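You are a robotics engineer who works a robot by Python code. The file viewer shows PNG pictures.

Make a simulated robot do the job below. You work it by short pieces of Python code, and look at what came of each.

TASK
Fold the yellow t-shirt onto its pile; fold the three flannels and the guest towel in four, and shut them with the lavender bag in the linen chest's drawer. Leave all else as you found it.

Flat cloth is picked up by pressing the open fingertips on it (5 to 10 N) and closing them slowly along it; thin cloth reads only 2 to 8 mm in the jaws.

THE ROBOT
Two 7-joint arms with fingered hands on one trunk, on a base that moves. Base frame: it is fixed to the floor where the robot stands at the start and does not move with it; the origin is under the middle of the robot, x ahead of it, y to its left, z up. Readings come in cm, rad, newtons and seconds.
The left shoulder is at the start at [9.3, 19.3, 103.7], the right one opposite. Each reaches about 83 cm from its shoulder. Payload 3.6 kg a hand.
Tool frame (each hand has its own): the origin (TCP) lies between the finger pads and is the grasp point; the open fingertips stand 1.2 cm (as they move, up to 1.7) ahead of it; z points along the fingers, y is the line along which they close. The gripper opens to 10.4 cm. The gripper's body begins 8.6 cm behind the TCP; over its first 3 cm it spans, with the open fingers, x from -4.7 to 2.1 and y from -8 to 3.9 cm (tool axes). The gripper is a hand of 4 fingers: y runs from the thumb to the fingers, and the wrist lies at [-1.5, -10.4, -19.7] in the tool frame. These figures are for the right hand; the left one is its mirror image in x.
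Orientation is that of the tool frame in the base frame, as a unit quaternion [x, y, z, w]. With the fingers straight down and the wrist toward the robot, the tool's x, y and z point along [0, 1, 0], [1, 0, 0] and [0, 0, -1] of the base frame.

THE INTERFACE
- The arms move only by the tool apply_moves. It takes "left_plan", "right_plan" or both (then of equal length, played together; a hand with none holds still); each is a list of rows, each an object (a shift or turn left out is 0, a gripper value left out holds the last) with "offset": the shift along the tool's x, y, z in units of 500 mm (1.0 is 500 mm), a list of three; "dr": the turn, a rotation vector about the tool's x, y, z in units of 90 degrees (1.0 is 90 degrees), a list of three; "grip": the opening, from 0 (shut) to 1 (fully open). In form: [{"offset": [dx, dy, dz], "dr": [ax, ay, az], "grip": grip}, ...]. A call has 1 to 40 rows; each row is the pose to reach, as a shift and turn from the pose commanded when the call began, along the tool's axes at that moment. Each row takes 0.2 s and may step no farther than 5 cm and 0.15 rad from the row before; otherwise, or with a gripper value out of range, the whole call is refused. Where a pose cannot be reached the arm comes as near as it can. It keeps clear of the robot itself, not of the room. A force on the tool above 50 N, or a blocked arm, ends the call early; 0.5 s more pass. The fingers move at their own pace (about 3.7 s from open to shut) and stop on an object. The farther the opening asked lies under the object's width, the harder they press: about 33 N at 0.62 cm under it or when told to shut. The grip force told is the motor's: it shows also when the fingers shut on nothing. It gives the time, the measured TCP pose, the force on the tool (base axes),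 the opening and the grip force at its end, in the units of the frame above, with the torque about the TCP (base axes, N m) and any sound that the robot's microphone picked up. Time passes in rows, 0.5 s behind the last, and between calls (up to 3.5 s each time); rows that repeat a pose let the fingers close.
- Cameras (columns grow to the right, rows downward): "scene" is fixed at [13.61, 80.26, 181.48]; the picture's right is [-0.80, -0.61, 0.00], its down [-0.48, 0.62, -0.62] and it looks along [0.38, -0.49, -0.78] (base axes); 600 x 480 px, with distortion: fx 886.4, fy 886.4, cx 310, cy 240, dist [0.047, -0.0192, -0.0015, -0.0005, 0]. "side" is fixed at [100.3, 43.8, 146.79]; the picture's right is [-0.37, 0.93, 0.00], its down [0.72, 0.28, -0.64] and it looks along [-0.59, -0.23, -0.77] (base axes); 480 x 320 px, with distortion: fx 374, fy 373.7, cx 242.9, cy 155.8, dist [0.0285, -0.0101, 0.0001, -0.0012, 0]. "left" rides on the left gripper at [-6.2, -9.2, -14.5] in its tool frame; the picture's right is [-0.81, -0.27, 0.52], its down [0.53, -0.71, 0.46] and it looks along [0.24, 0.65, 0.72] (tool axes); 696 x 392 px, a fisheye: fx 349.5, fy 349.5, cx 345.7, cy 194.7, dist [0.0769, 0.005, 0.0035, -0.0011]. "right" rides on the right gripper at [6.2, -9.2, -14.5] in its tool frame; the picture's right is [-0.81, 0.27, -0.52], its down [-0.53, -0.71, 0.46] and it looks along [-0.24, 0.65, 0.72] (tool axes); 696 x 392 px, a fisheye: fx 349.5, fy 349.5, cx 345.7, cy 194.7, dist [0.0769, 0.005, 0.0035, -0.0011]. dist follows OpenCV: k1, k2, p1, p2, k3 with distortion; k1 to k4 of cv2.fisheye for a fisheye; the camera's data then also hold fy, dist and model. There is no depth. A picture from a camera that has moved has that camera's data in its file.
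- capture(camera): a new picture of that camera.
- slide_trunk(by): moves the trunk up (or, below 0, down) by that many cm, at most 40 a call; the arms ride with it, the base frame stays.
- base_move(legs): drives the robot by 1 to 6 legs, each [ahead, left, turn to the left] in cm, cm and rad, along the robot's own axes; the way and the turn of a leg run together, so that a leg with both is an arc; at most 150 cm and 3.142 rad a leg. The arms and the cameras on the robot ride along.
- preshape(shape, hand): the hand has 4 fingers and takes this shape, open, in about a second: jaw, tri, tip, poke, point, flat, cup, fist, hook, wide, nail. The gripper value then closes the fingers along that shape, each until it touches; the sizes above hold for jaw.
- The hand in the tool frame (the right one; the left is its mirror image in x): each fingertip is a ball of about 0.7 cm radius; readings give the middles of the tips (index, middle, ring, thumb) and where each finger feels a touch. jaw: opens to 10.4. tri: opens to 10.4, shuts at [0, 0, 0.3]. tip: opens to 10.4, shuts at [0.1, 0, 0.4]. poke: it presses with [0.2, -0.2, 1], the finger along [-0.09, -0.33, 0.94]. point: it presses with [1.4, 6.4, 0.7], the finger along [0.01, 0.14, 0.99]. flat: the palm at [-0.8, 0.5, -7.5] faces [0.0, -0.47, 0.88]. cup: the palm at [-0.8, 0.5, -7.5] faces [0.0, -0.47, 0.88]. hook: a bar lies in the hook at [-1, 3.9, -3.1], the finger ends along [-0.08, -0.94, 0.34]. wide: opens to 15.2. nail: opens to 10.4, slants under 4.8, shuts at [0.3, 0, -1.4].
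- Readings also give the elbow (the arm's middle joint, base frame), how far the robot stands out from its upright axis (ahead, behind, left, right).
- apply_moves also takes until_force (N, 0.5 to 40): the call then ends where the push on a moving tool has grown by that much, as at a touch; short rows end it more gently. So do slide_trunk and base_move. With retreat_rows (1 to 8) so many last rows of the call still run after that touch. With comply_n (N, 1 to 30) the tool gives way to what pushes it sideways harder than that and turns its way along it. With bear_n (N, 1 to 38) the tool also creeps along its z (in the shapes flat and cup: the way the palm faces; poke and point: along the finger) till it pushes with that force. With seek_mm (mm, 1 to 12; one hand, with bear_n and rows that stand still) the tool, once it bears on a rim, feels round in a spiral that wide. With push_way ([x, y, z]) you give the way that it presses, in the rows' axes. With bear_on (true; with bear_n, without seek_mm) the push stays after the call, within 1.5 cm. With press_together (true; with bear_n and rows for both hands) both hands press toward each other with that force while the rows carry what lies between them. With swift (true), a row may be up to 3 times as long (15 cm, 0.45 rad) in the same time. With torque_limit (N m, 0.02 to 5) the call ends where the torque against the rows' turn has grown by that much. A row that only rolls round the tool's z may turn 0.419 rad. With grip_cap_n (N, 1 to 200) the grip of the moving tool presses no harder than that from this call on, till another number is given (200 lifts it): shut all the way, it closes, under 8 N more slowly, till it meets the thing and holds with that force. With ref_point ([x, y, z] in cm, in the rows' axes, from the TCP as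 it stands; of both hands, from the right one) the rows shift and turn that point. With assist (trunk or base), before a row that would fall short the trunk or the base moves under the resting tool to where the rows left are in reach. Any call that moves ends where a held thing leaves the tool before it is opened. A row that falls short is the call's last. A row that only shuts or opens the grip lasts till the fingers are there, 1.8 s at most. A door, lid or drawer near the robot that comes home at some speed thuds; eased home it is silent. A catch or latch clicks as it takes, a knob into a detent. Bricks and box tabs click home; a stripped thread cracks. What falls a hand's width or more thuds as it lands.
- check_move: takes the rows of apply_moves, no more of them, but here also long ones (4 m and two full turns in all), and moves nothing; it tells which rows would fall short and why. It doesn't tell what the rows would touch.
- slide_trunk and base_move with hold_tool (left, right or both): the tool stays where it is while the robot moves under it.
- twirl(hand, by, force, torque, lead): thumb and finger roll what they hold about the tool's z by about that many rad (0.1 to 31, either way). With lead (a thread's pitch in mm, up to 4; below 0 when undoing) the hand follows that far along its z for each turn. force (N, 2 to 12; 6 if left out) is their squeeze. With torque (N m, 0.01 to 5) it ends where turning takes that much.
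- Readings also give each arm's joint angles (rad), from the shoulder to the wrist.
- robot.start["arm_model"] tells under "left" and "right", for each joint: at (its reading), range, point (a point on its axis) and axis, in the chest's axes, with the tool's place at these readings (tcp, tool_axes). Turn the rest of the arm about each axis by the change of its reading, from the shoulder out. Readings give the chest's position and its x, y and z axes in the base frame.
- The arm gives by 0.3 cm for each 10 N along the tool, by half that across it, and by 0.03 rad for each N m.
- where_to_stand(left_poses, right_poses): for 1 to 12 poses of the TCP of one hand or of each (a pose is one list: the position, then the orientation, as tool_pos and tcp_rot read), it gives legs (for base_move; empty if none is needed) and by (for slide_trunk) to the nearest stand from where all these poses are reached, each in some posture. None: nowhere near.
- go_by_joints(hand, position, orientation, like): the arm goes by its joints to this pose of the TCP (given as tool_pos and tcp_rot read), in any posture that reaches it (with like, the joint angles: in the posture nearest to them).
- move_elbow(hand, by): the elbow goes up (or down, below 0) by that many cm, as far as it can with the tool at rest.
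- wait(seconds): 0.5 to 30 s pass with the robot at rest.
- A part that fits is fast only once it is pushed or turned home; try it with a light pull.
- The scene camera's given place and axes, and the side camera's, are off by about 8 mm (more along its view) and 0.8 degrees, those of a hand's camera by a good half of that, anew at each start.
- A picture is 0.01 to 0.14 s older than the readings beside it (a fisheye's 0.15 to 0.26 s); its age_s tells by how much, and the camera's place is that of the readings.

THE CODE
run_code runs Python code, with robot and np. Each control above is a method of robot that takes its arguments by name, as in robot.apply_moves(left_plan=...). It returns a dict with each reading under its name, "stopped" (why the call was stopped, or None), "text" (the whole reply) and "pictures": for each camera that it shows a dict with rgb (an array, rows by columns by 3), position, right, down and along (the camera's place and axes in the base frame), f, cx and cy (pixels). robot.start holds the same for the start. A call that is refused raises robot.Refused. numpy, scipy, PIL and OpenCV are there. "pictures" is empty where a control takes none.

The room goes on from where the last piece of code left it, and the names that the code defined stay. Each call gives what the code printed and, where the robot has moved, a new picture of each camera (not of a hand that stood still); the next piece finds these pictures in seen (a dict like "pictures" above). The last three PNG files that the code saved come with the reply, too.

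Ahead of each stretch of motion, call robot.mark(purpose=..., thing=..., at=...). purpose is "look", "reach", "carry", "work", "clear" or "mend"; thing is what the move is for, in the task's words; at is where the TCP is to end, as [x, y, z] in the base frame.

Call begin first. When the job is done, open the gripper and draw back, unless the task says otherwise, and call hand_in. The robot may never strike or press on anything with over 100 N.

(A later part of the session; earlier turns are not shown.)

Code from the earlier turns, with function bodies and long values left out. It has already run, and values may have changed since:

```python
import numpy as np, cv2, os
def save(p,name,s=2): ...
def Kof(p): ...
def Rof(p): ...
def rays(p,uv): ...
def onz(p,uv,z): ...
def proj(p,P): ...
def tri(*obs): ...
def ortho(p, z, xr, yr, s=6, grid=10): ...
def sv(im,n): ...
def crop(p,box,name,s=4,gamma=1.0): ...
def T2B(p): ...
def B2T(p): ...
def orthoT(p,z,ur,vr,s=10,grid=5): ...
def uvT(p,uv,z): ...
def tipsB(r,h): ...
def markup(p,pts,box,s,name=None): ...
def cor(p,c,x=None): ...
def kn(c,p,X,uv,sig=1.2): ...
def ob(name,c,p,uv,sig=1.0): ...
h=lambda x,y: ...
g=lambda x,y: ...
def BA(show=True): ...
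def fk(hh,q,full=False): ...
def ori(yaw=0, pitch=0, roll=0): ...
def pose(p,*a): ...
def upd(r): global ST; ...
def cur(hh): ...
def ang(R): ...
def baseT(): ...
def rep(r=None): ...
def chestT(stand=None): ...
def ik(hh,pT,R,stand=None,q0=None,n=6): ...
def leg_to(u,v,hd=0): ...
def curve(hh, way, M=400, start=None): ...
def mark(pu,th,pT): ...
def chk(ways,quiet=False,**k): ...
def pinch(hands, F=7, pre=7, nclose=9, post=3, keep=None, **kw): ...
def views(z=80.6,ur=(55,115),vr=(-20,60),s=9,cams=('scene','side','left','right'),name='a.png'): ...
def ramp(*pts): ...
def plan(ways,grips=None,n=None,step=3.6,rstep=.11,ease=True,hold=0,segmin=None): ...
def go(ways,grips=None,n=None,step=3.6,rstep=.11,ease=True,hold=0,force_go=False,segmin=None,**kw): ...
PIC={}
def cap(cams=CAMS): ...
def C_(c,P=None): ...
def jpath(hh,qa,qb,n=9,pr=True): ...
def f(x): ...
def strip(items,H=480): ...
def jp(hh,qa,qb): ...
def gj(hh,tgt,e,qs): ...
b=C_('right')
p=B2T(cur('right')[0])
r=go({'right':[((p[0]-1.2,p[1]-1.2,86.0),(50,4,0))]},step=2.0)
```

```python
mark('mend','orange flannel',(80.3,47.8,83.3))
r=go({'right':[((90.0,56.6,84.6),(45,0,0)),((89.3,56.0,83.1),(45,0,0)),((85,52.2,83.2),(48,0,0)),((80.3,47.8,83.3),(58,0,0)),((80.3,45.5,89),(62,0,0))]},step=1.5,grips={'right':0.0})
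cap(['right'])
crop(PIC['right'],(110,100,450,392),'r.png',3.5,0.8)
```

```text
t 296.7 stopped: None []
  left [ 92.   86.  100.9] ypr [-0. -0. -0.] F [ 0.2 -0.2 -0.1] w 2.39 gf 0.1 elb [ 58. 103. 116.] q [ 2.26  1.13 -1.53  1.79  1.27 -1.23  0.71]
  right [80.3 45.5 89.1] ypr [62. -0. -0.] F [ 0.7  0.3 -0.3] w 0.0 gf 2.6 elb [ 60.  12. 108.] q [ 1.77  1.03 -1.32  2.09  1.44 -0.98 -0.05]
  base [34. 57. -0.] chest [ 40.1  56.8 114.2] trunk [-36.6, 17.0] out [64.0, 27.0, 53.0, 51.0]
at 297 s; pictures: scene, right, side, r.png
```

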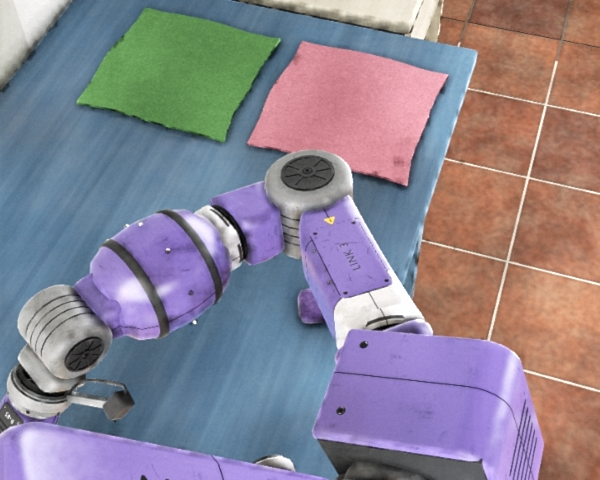

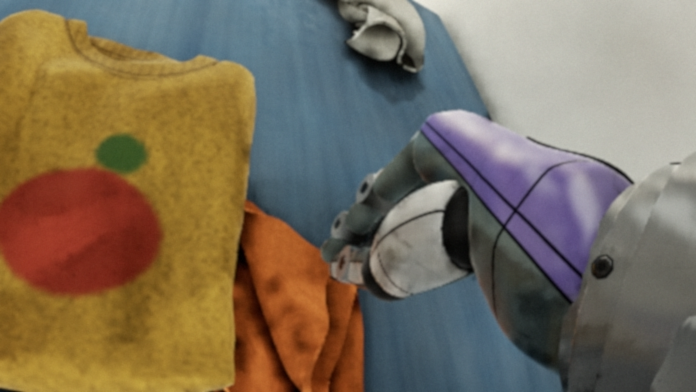

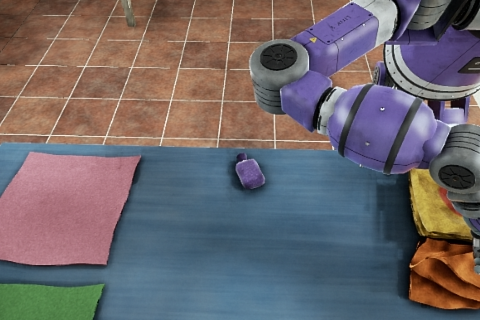

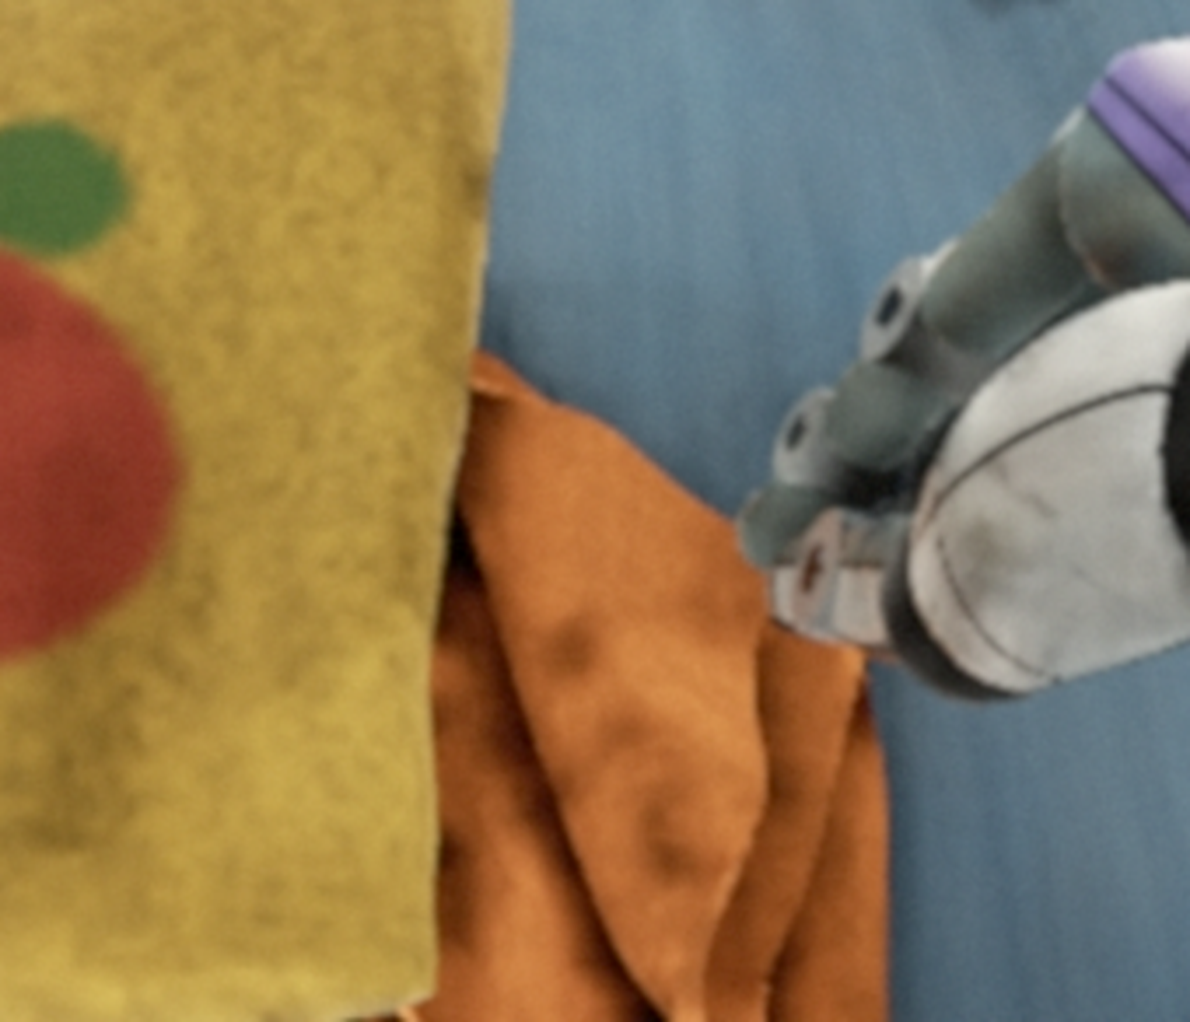

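```python
cap()
views(82.0,(68,98),(32,62),20,cams=('side','right'))
crop(PIC['side'],(390,160,480,320),'b.png',6,0.8)
```

```text
at 297 s; pictures: a.png, b.png
```

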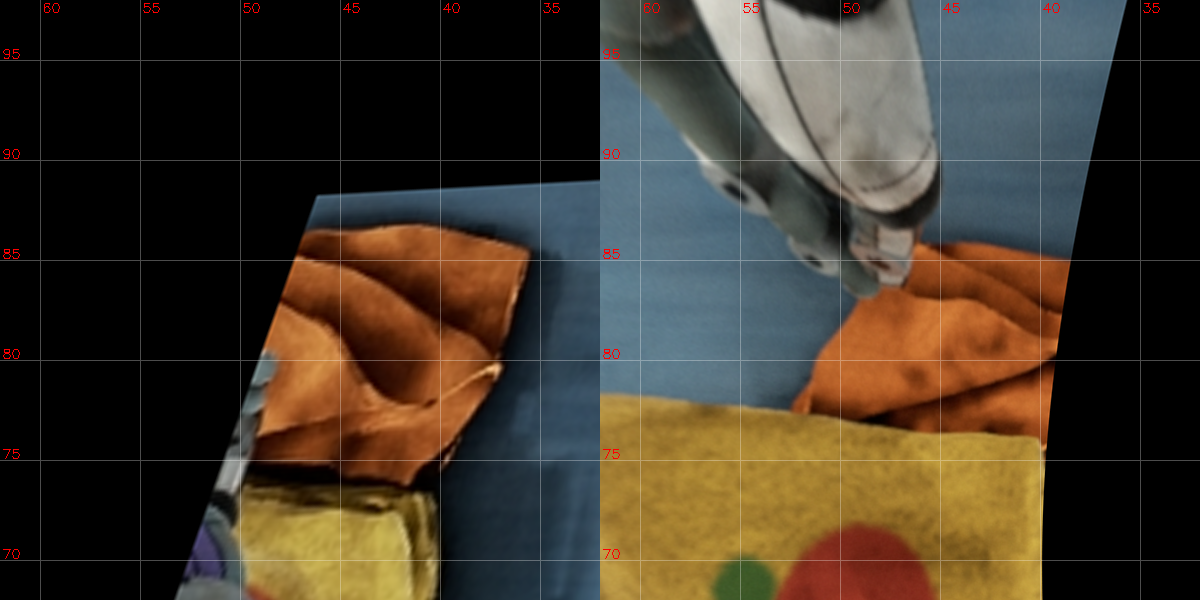

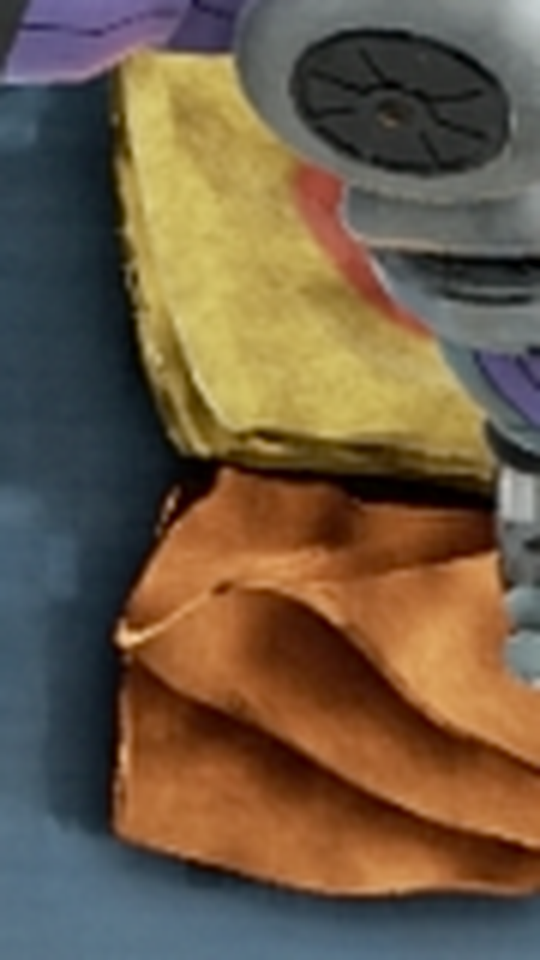

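```python
mark('mend','orange flannel',(84.4,38.0,81.4))
r=go({'right':[((83.8,39.5,89),(5,0,0)),((84.4,38.0,85.5),(-12,-1,0)),((84.4,38.0,82.4),(-12,-1,0))]},grips={'right':2.7})
r=pinch(['right'],F=8,pre=6,nclose=9,post=2,keep={'right':-0.6},grip_cap_n=18)
print(r['right_fingertips'], B2T(tipsB(r,'right')).round(1))
p=B2T(cur('right')[0])
r=go({'right':[((p[0]+1.5,p[1]-0.5,84.0),(-12,0,0)),((p[0]+5,p[1]-2,88.0),(-8,0,0))]},step=2.5)
cap()
crop(PIC['side'],(320,160,480,320),'b.png',6,0.8)
```

```text
t 300.1 stopped: None []
  left [ 92.   86.  100.9] ypr [-0. -0. -0.] F [ 0.3 -0.1  0. ] w 2.39 gf 0.2 elb [ 58. 103. 116.] q [ 2.26  1.13 -1.53  1.79  1.27 -1.22  0.71]
  right [84.4 38.  82.3] ypr [-12.  -1.   0.] F [0.7 0.1 0.1] w 2.52 gf 0.0 elb [ 60.  14. 104.] q [ 1.6   0.96 -1.36  2.13  0.61 -1.42  1.41]
  base [34. 57. -0.] chest [ 40.1  56.8 114.4] trunk [-36.6, 17.0] out [64.0, 27.0, 53.0, 50.0]
t 304.9 stopped: None []
  left [ 92.   86.  100.9] ypr [-0. -0. -0.] F [ 0.2 -0.1  0.1] w 2.39 gf 0.0 elb [ 58. 103. 116.] q [ 2.26  1.13 -1.53  1.79  1.27 -1.22  0.71]
  right [83.9 38.1 81.5] ypr [-12.  -1.   0.] F [2.8 0.1 8.1] w 0.36 gf 17.7 elb [ 60.  13. 104.] q [ 1.57  0.97 -1.37  2.14  0.56 -1.41  1.43]
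  base [34. 57. -0.] chest [ 40.1  56.8 114.4] trunk [-36.6, 17.0] out [64.0, 27.0, 53.0, 50.0]
[[0.67, 0.89, 0.41], [-1.11, 0.98, 0.36], [-2.84, 0.27, -0.03], [0.17, -0.52, 0.13]] [[85.  38.6 81.1]
 [84.7 36.8 81.2]
 [83.6 35.3 81.5]
 [83.5 38.4 81.4]]
t 306.7 stopped: None []
  left [ 92.   86.  100.9] ypr [-0. -0. -0.] F [ 0.3 -0.   0. ] w 2.39 gf 0.0 elb [ 58. 103. 116.] q [ 2.26  1.13 -1.53  1.79  1.27 -1.22  0.71]
  right [88.9 36.2 87.9] ypr [-8. -0. -0.] F [ 0.5  0.5 -0.3] w 0.29 gf 17.9 elb [ 61.  13. 106.] q [ 1.7   0.97 -1.26  2.02  0.77 -1.38  1.18]
  base [34. 57. -0.] chest [ 40.1  56.8 114.4] trunk [-36.6, 17.0] out [64.0, 27.0, 53.0, 50.0]
at 307 s; pictures: scene, right, side, b.png
```

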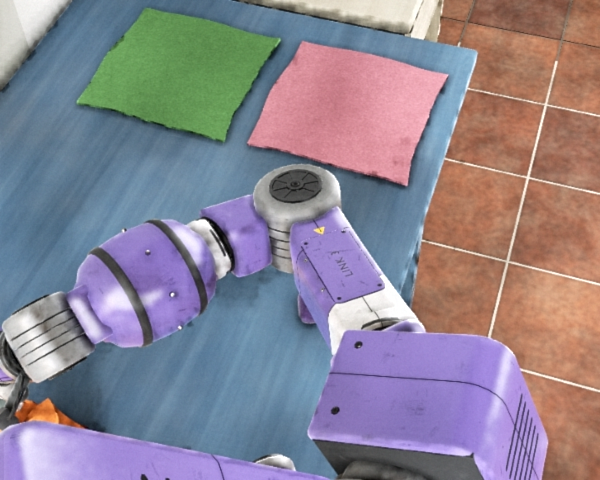

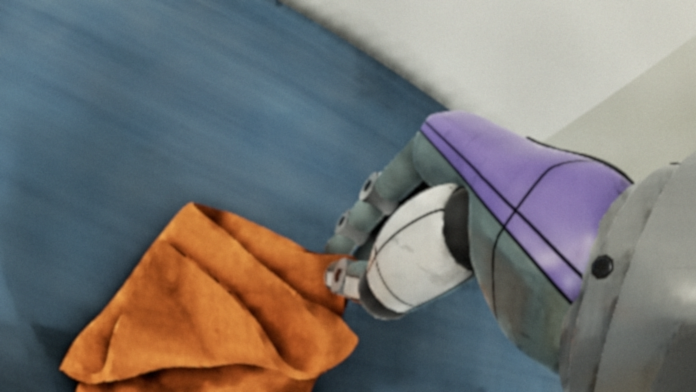

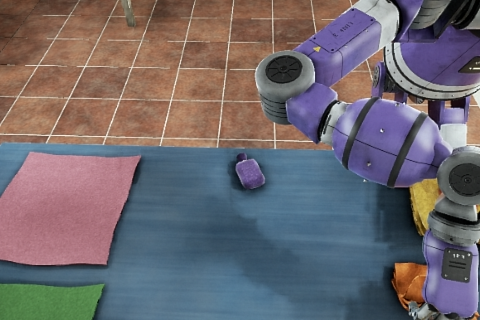

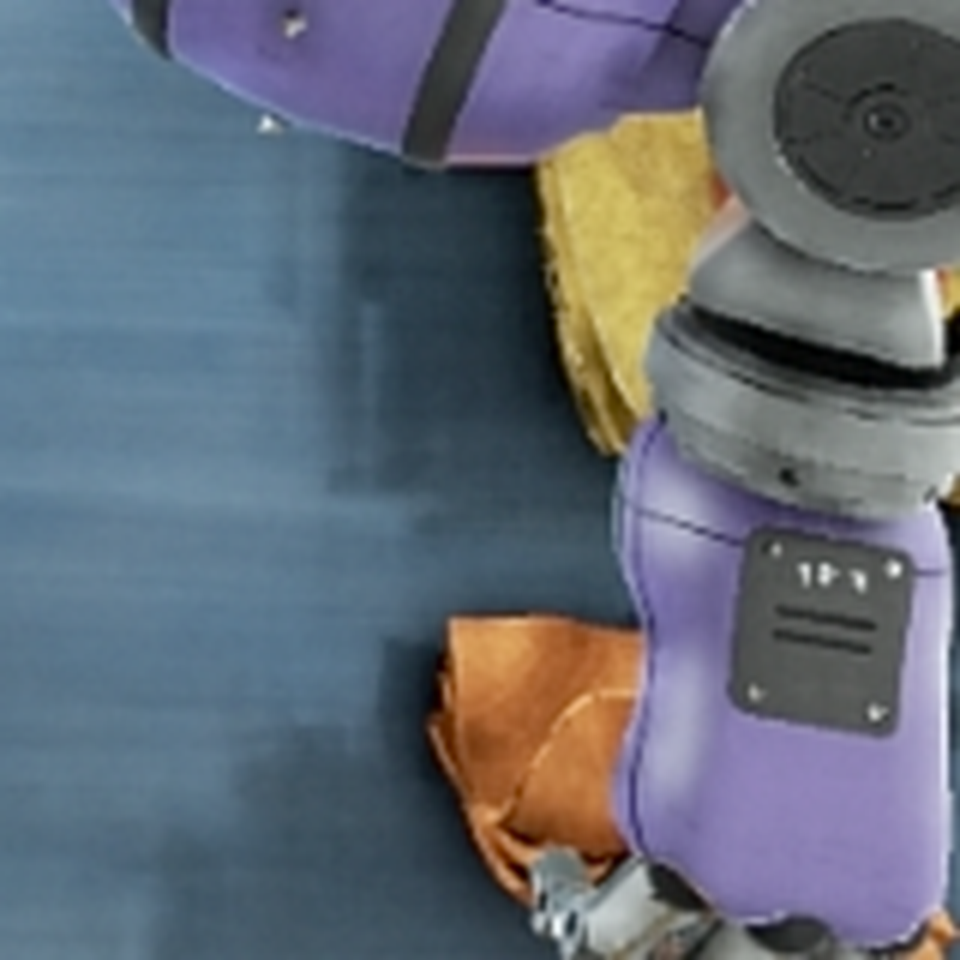

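```python
mark('mend','orange flannel',(92,36,102))
r=go({'right':[((90.5,38.5,95),(-4,0,0)),((92,36,102),(0,0,0))],'left':[((91,74,100),(0,0,0)),((89,61,98),(0,0,0))]},step=3)
cap()
sv(np.vstack([strip([(PIC['left'],(0,0,696,392))],588),strip([(PIC['right'],(0,0,696,392))],588)]),'b.png')
```

```text
t 309.4 stopped: None []
  left [89. 61. 98.] ypr [-0.  0.  0.] F [ 0.1 -0.1  0.1] w 2.39 gf 0.1 elb [ 70.  90. 117.] q [ 2.22  0.55 -1.57  1.92  1.04 -1.46  1.39]
  right [ 91.9  36.  101.9] ypr [-0. -0.  0.] F [ 0.5  0.2 -0.3] w 0.29 gf 17.8 elb [ 63.  14. 112.] q [ 1.97  0.92 -1.13  1.86  1.08 -1.51  0.86]
  base [34. 57.  0.] chest [ 40.1  56.8 114.4] trunk [-36.6, 17.0] out [63.0, 27.0, 39.0, 50.0]
at 310 s; pictures: scene, right, left, side, b.png
```

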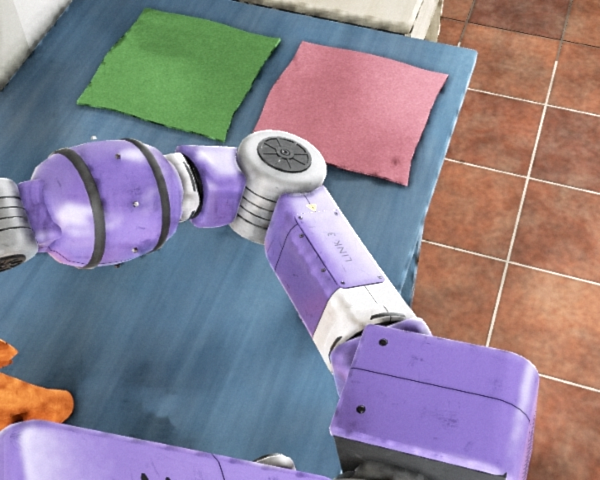

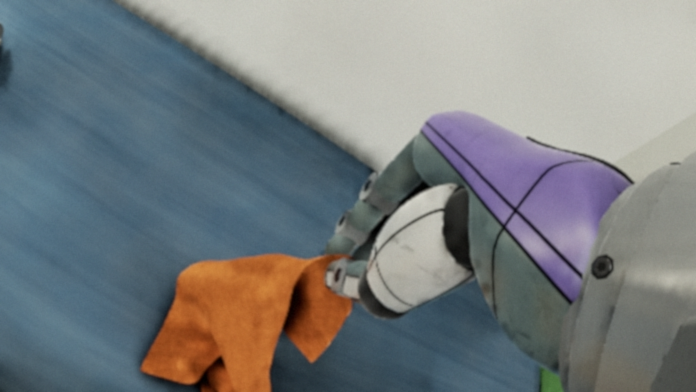

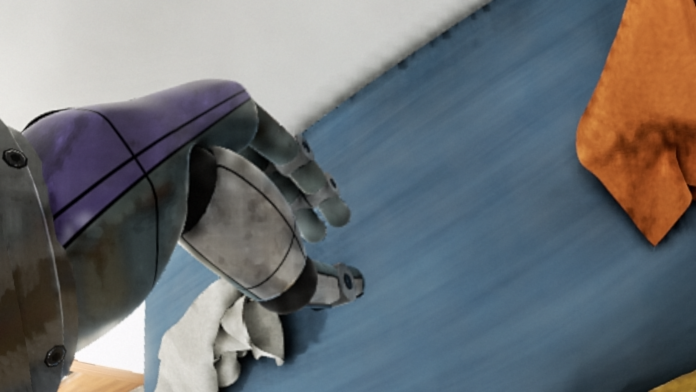

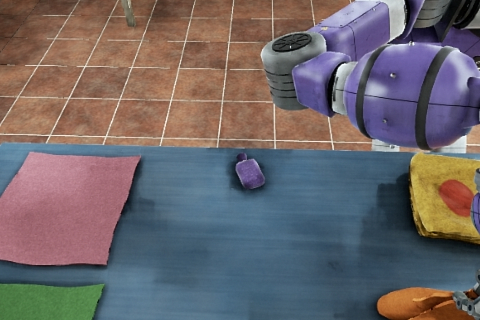

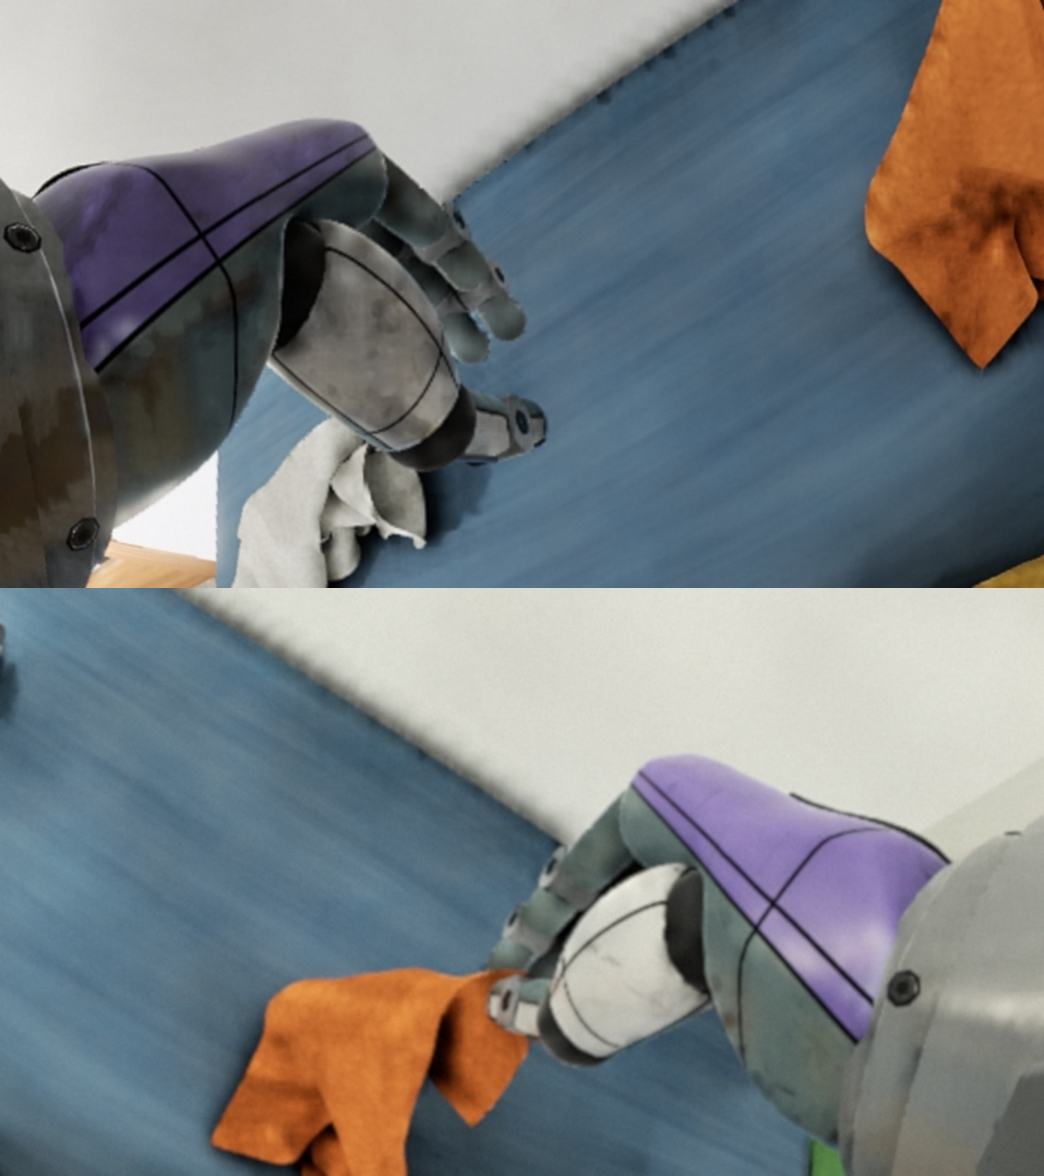

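```python
mark('mend','orange flannel',(92,17,86))
r=go({'right':[((92,25,95),(0,0,0)),((92,17,86),(0,0,0))],'left':[((88.5,55,96),(0,0,0)),((88,50,94),(0,0,0))]},step=3)
cap()
views(81,(72,108),(10,52),15)
```

```text
t 313.6 stopped: None []
  left [88. 50. 94.] ypr [-0. -0. -0.] F [ 0.1 -0.   0.2] w 2.39 gf 0.1 elb [ 73.  80. 115.] q [ 2.17  0.22 -1.62  1.73  0.98 -1.49  1.55]
  right [92.1 17.  86.1] ypr [ 0.  0. -0.] F [0.6 0.2 0.1] w 0.29 gf 18.2 elb [ 54.   9. 108.] q [ 1.61  1.25 -1.18  1.6   1.17 -0.89  0.42]
  base [34. 57. -0.] chest [ 40.1  56.8 114.3] trunk [-36.6, 17.0] out [63.0, 27.0, 28.0, 54.0]
at 314 s; pictures: scene, right, left, side, a.png
```

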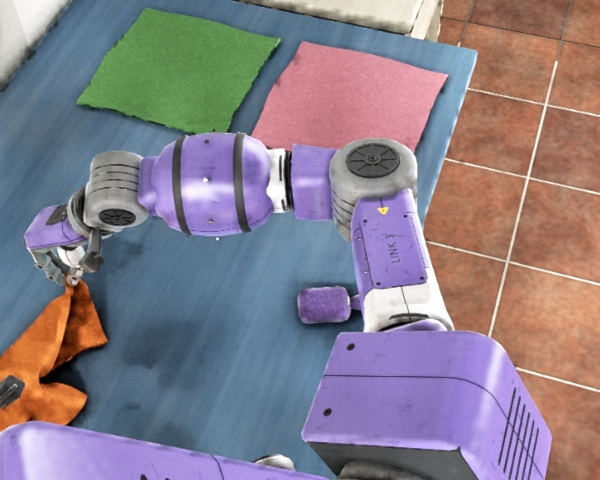

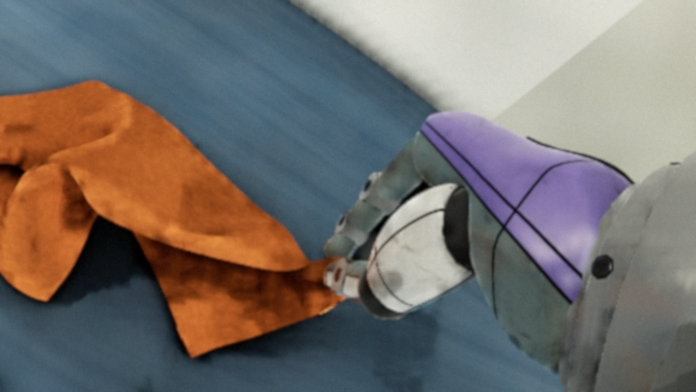

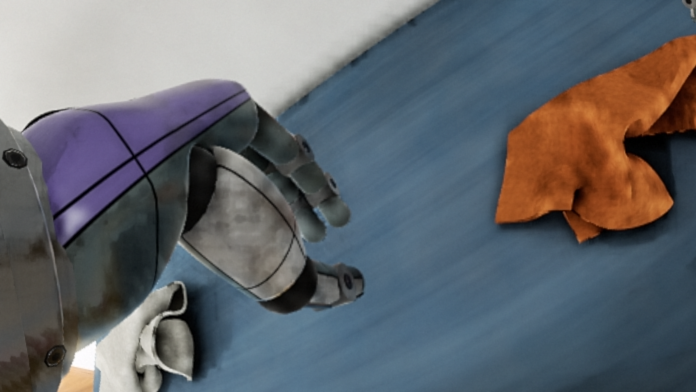

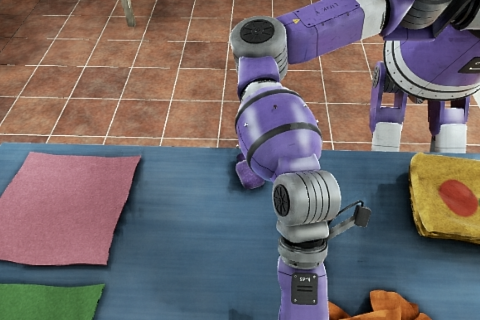

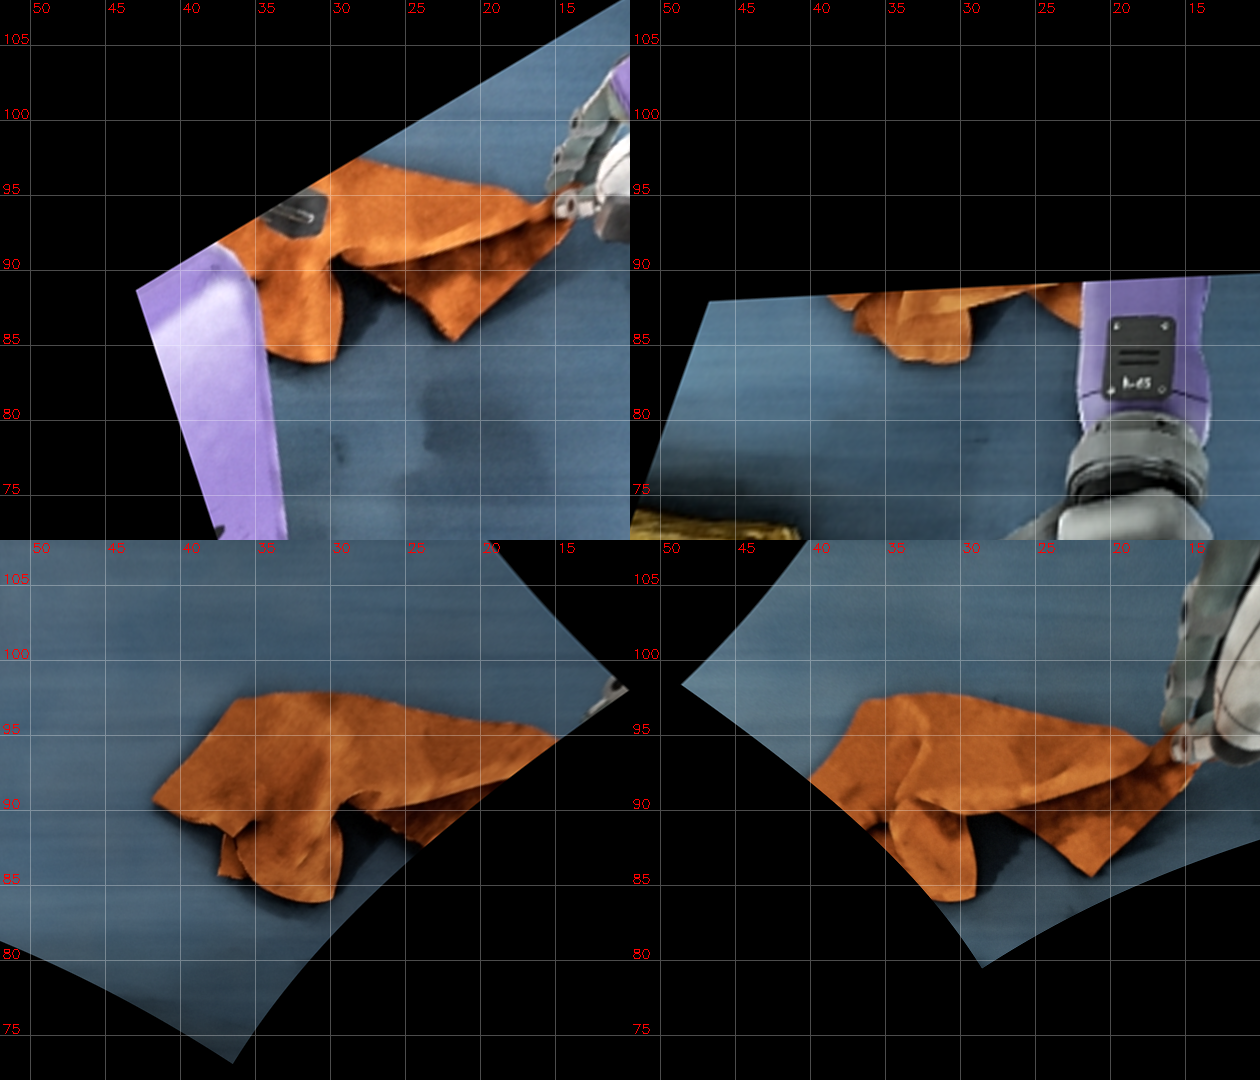

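```python
crop(PIC['left'],(470,10,696,270),'l.png',4.2,0.8)
crop(PIC['right'],(0,60,380,380),'r.png',3.2,0.8)
crop(PIC['scene'],(0,240,140,440),'b.png',5,0.9)
L=C_('left');R=C_('right');S=C_('scene')
for n,o in [('c1',((R,(191,357)),(S,(107,342)))),('c2',((L,(674,203)),(R,(47,302)),(S,(87,396)))),('bend',((L,(508,133)),(R,(94,81))))]:
    X,e=tri(*o);print(n,B2T(X).round(1),e)
```

```text
c1 [85.7 21.2 79.7] [0.07, 0.07]
c2 [84.3 29.3 80. ] [0.11, 0.06, 0.16]
bend [97.1 36.3 81.2] [0.11, 0.11]
at 314 s; pictures: l.png, r.png, b.png
```

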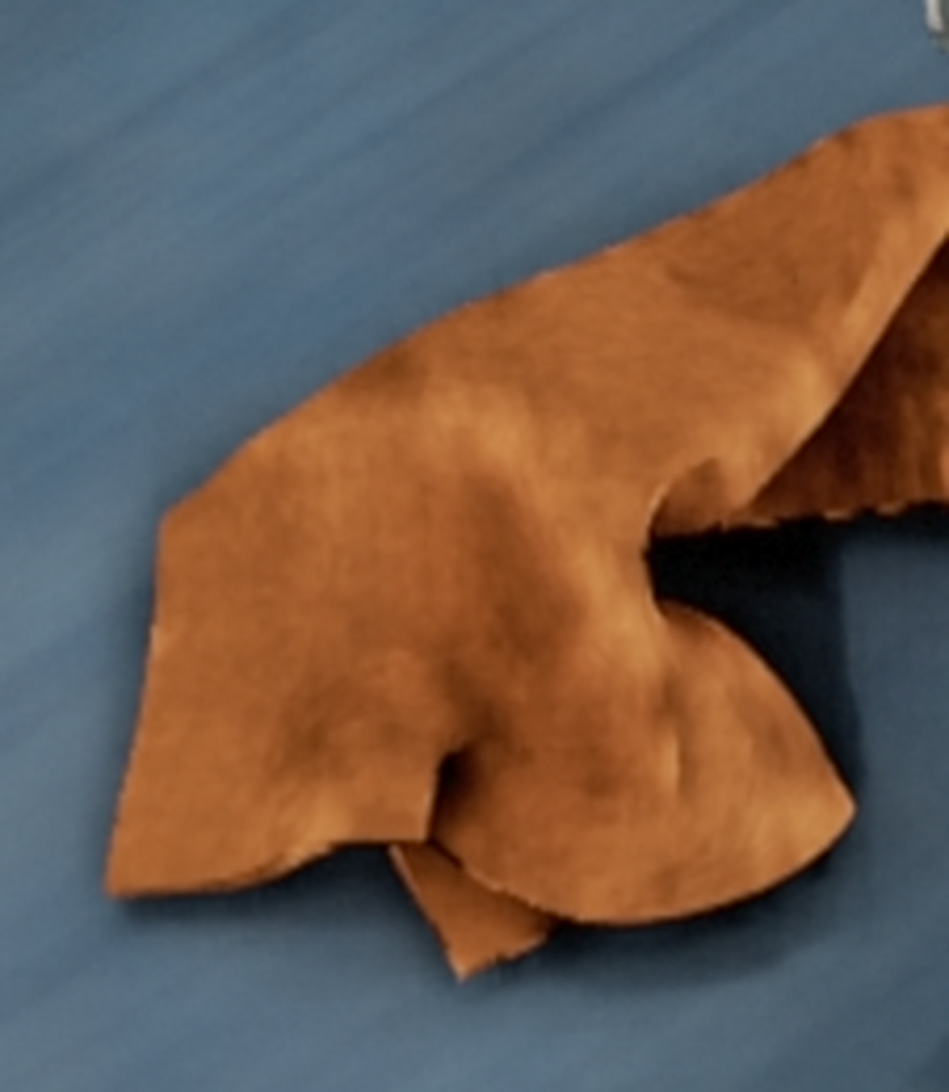

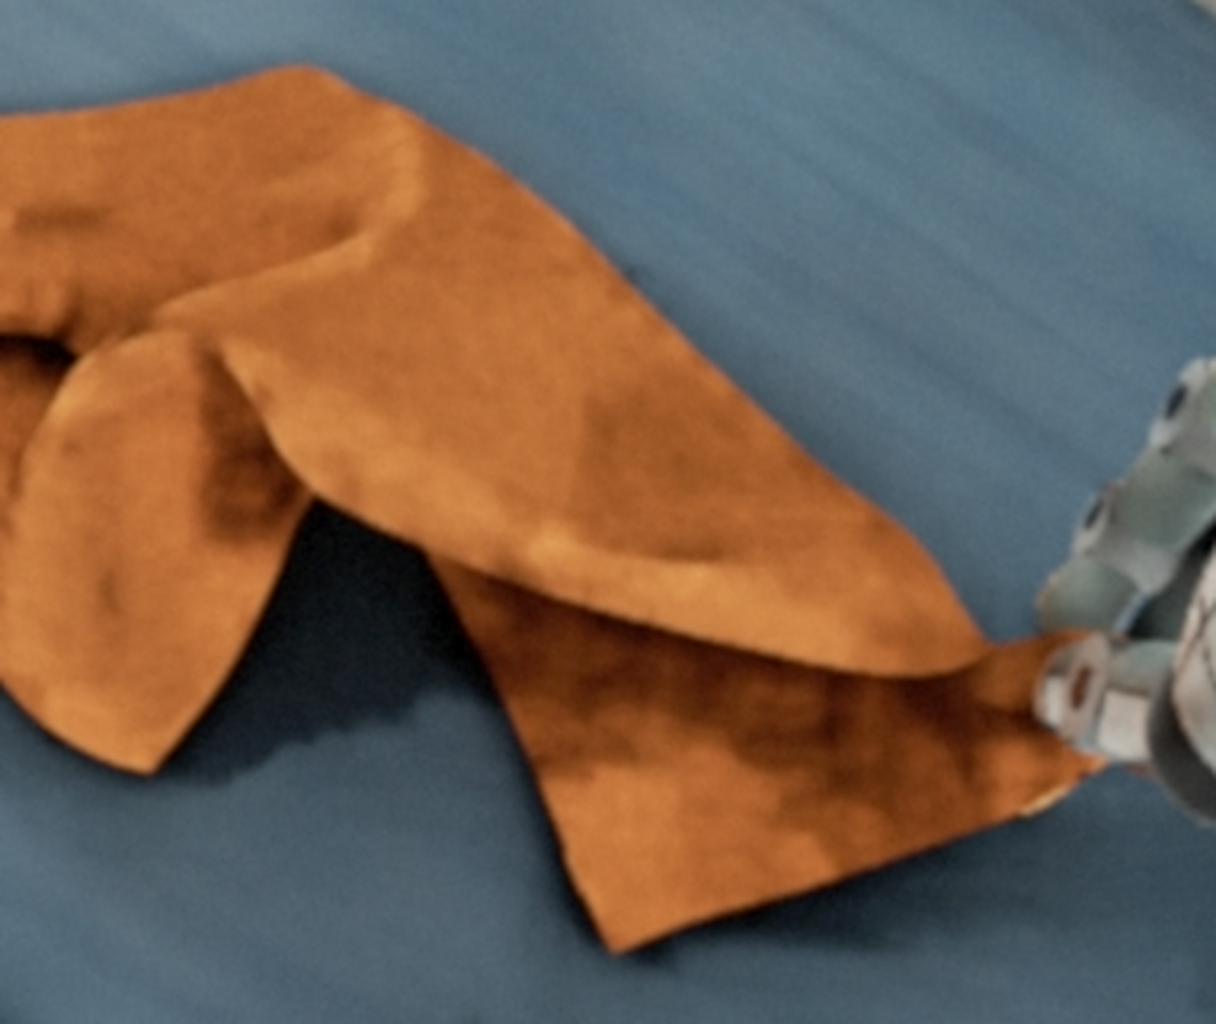

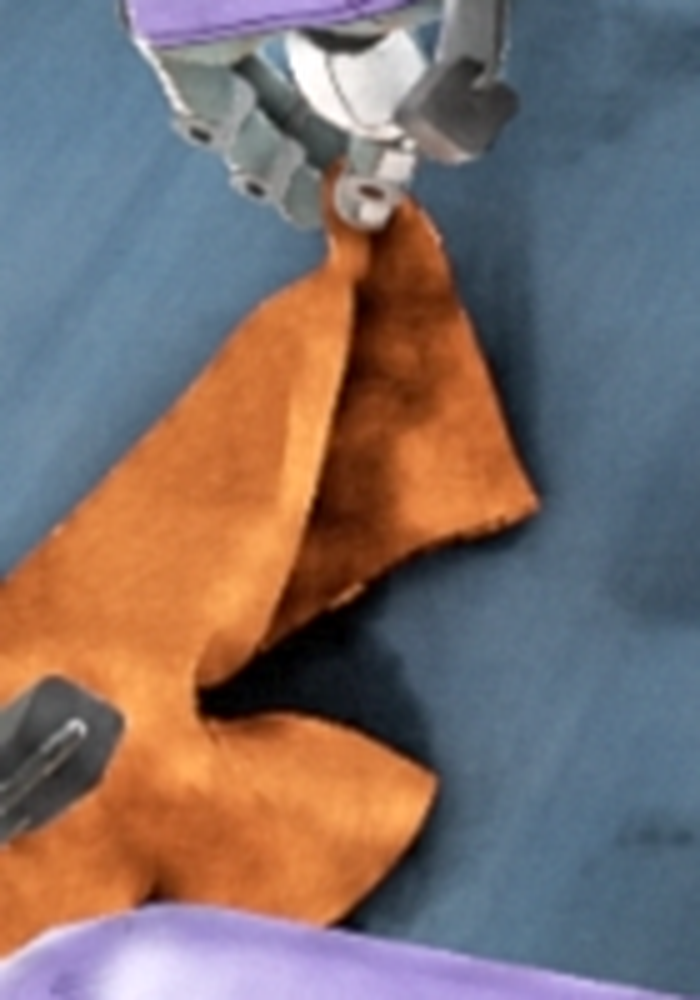

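```python
mark('mend','orange flannel',(91.4,39.5,81.3))
r=go({'left':[((91.0,41.5,87),(-48,2,0)),((91.4,39.5,82.3),(-55,2.5,0))]},grips={'left':2.9})
cap(['left'])
crop(PIC['left'],(250,100,600,392),'l.png',3,0.8)
r=pinch(['left'],F=8,pre=6,nclose=9,post=2,keep={'left':0.0},grip_cap_n=18)
print(r['left_fingertips'], B2T(tipsB(r,'left')).round(1))
```

```text
t 316.5 stopped: None []
  left [91.4 39.6 82.3] ypr [-55.   2.   0.] F [0.2 0.  0. ] w 2.81 gf 0.1 elb [ 73.  75. 107.] q [ 1.92  0.04 -1.68  1.19  1.23 -0.73  0.33]
  right [92.1 17.  86.1] ypr [ 0.  0. -0.] F [0.8 0.2 0. ] w 0.29 gf 18.3 elb [ 54.   9. 108.] q [ 1.61  1.24 -1.18  1.6   1.17 -0.89  0.42]
  base [34. 57. -0.] chest [ 40.1  56.8 114.2] trunk [-36.6, 17.0] out [63.0, 27.0, 26.0, 54.0]
t 320.8 stopped: None []
  left [91.4 39.3 81.3] ypr [-55.   3.   0.] F [-0.1 -1.5  8.1] w 0.65 gf 17.8 elb [ 72.  74. 106.] q [ 1.89  0.03 -1.68  1.17  1.21 -0.71  0.32]
  right [92.  17.  86.1] ypr [ 0.  0. -0.] F [ 0.7  0.2 -0.1] w 0.29 gf 18.1 elb [ 54.   9. 108.] q [ 1.61  1.25 -1.18  1.6   1.17 -0.89  0.42]
  base [34. 57. -0.] chest [ 40.1  56.8 114.3] trunk [-36.6, 17.0] out [63.0, 27.0, 26.0, 54.0]
[[-0.49, 1.07, 0.32], [1.09, 0.94, 0.22], [2.79, 0.58, 0.05], [0.03, -0.46, 0.09]] [[91.7 38.1 81. ]
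 [92.9 39.2 81.1]
 [94.1 40.4 81.3]
 [91.2 39.7 81.2]]
at 321 s; pictures: scene, left, side, l.png
```

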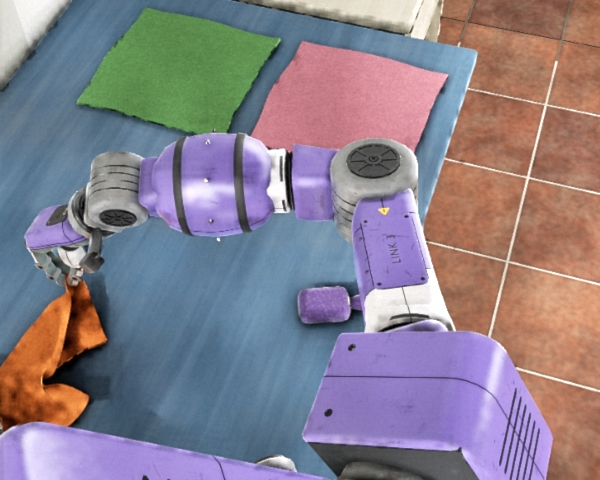

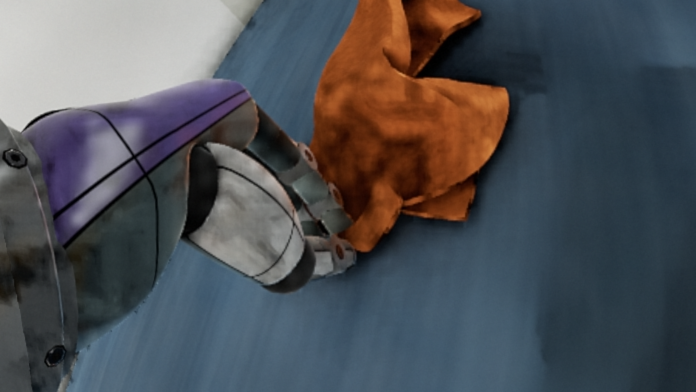

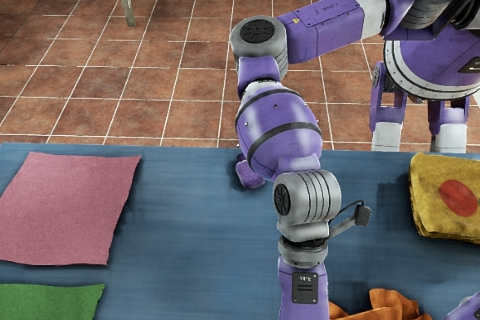

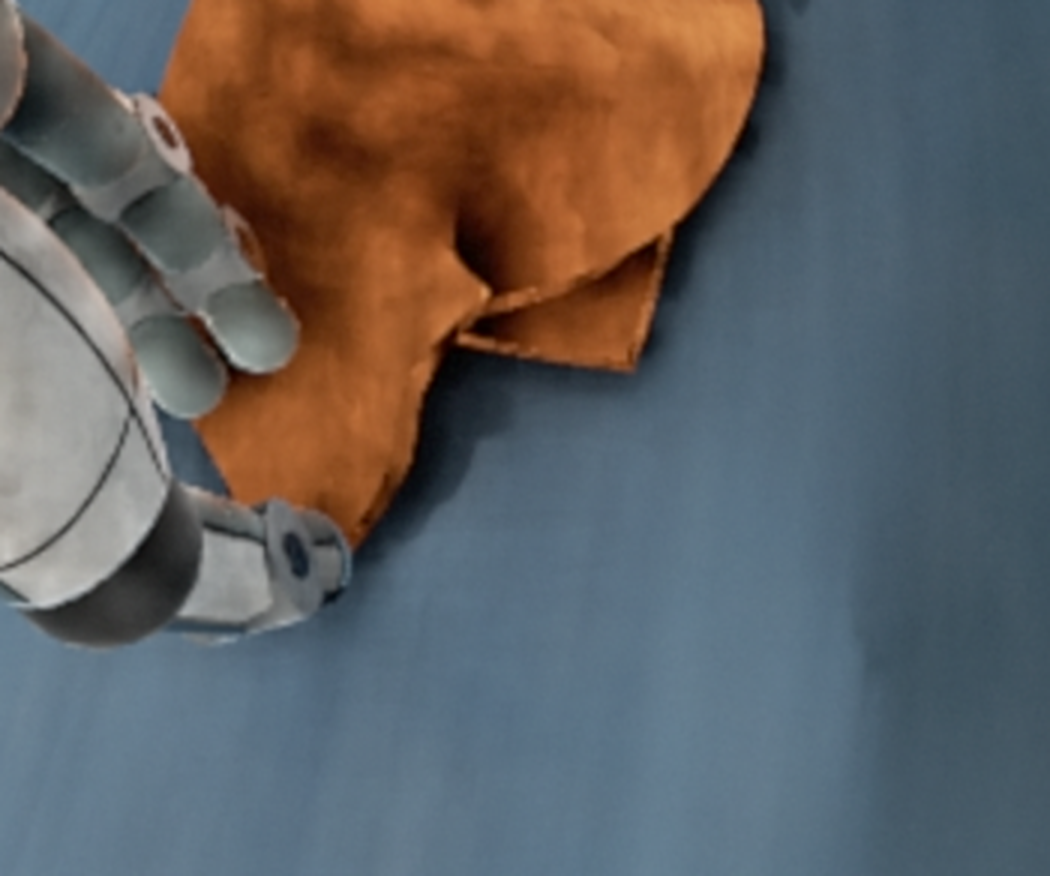

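```python
mark('mend','orange flannel',(96,51,98))
r=go({'left':[((92,41,87),(-52,0,0)),((94,46,94),(-45,0,0)),((96,51,98),(-35,0,0))],
      'right':[((92,17,86.3),(0,0,0)),((88,19,91),(10,0,0)),((82,26,93),(25,0,0))]},grips={'right':2.9},step=3,segmin=[5,2,2])
cap()
views(80.6,(72,108),(14,56),15)
```

```text
t 324.2 stopped: None []
  left [96.1 51.  97.9] ypr [-35.  -1.   0.] F [-0.1 -0.2 -0.2] w 0.47 gf 18.0 elb [ 72.  82. 116.] q [ 2.2   0.28 -1.57  1.36  1.34 -1.06  0.54]
  right [82.1 26.  92.9] ypr [25. -0.  0.] F [ 0.7  0.1 -0.3] w 2.96 gf 0.2 elb [ 48.   7. 112.] q [ 1.64  1.47 -1.09  2.06  1.43 -0.96  0.19]
  base [34. 57. -0.] chest [ 40.1  56.8 114.3] trunk [-36.6, 17.0] out [68.0, 27.0, 31.0, 57.0]
at 325 s; pictures: scene, right, left, side, a.png
```

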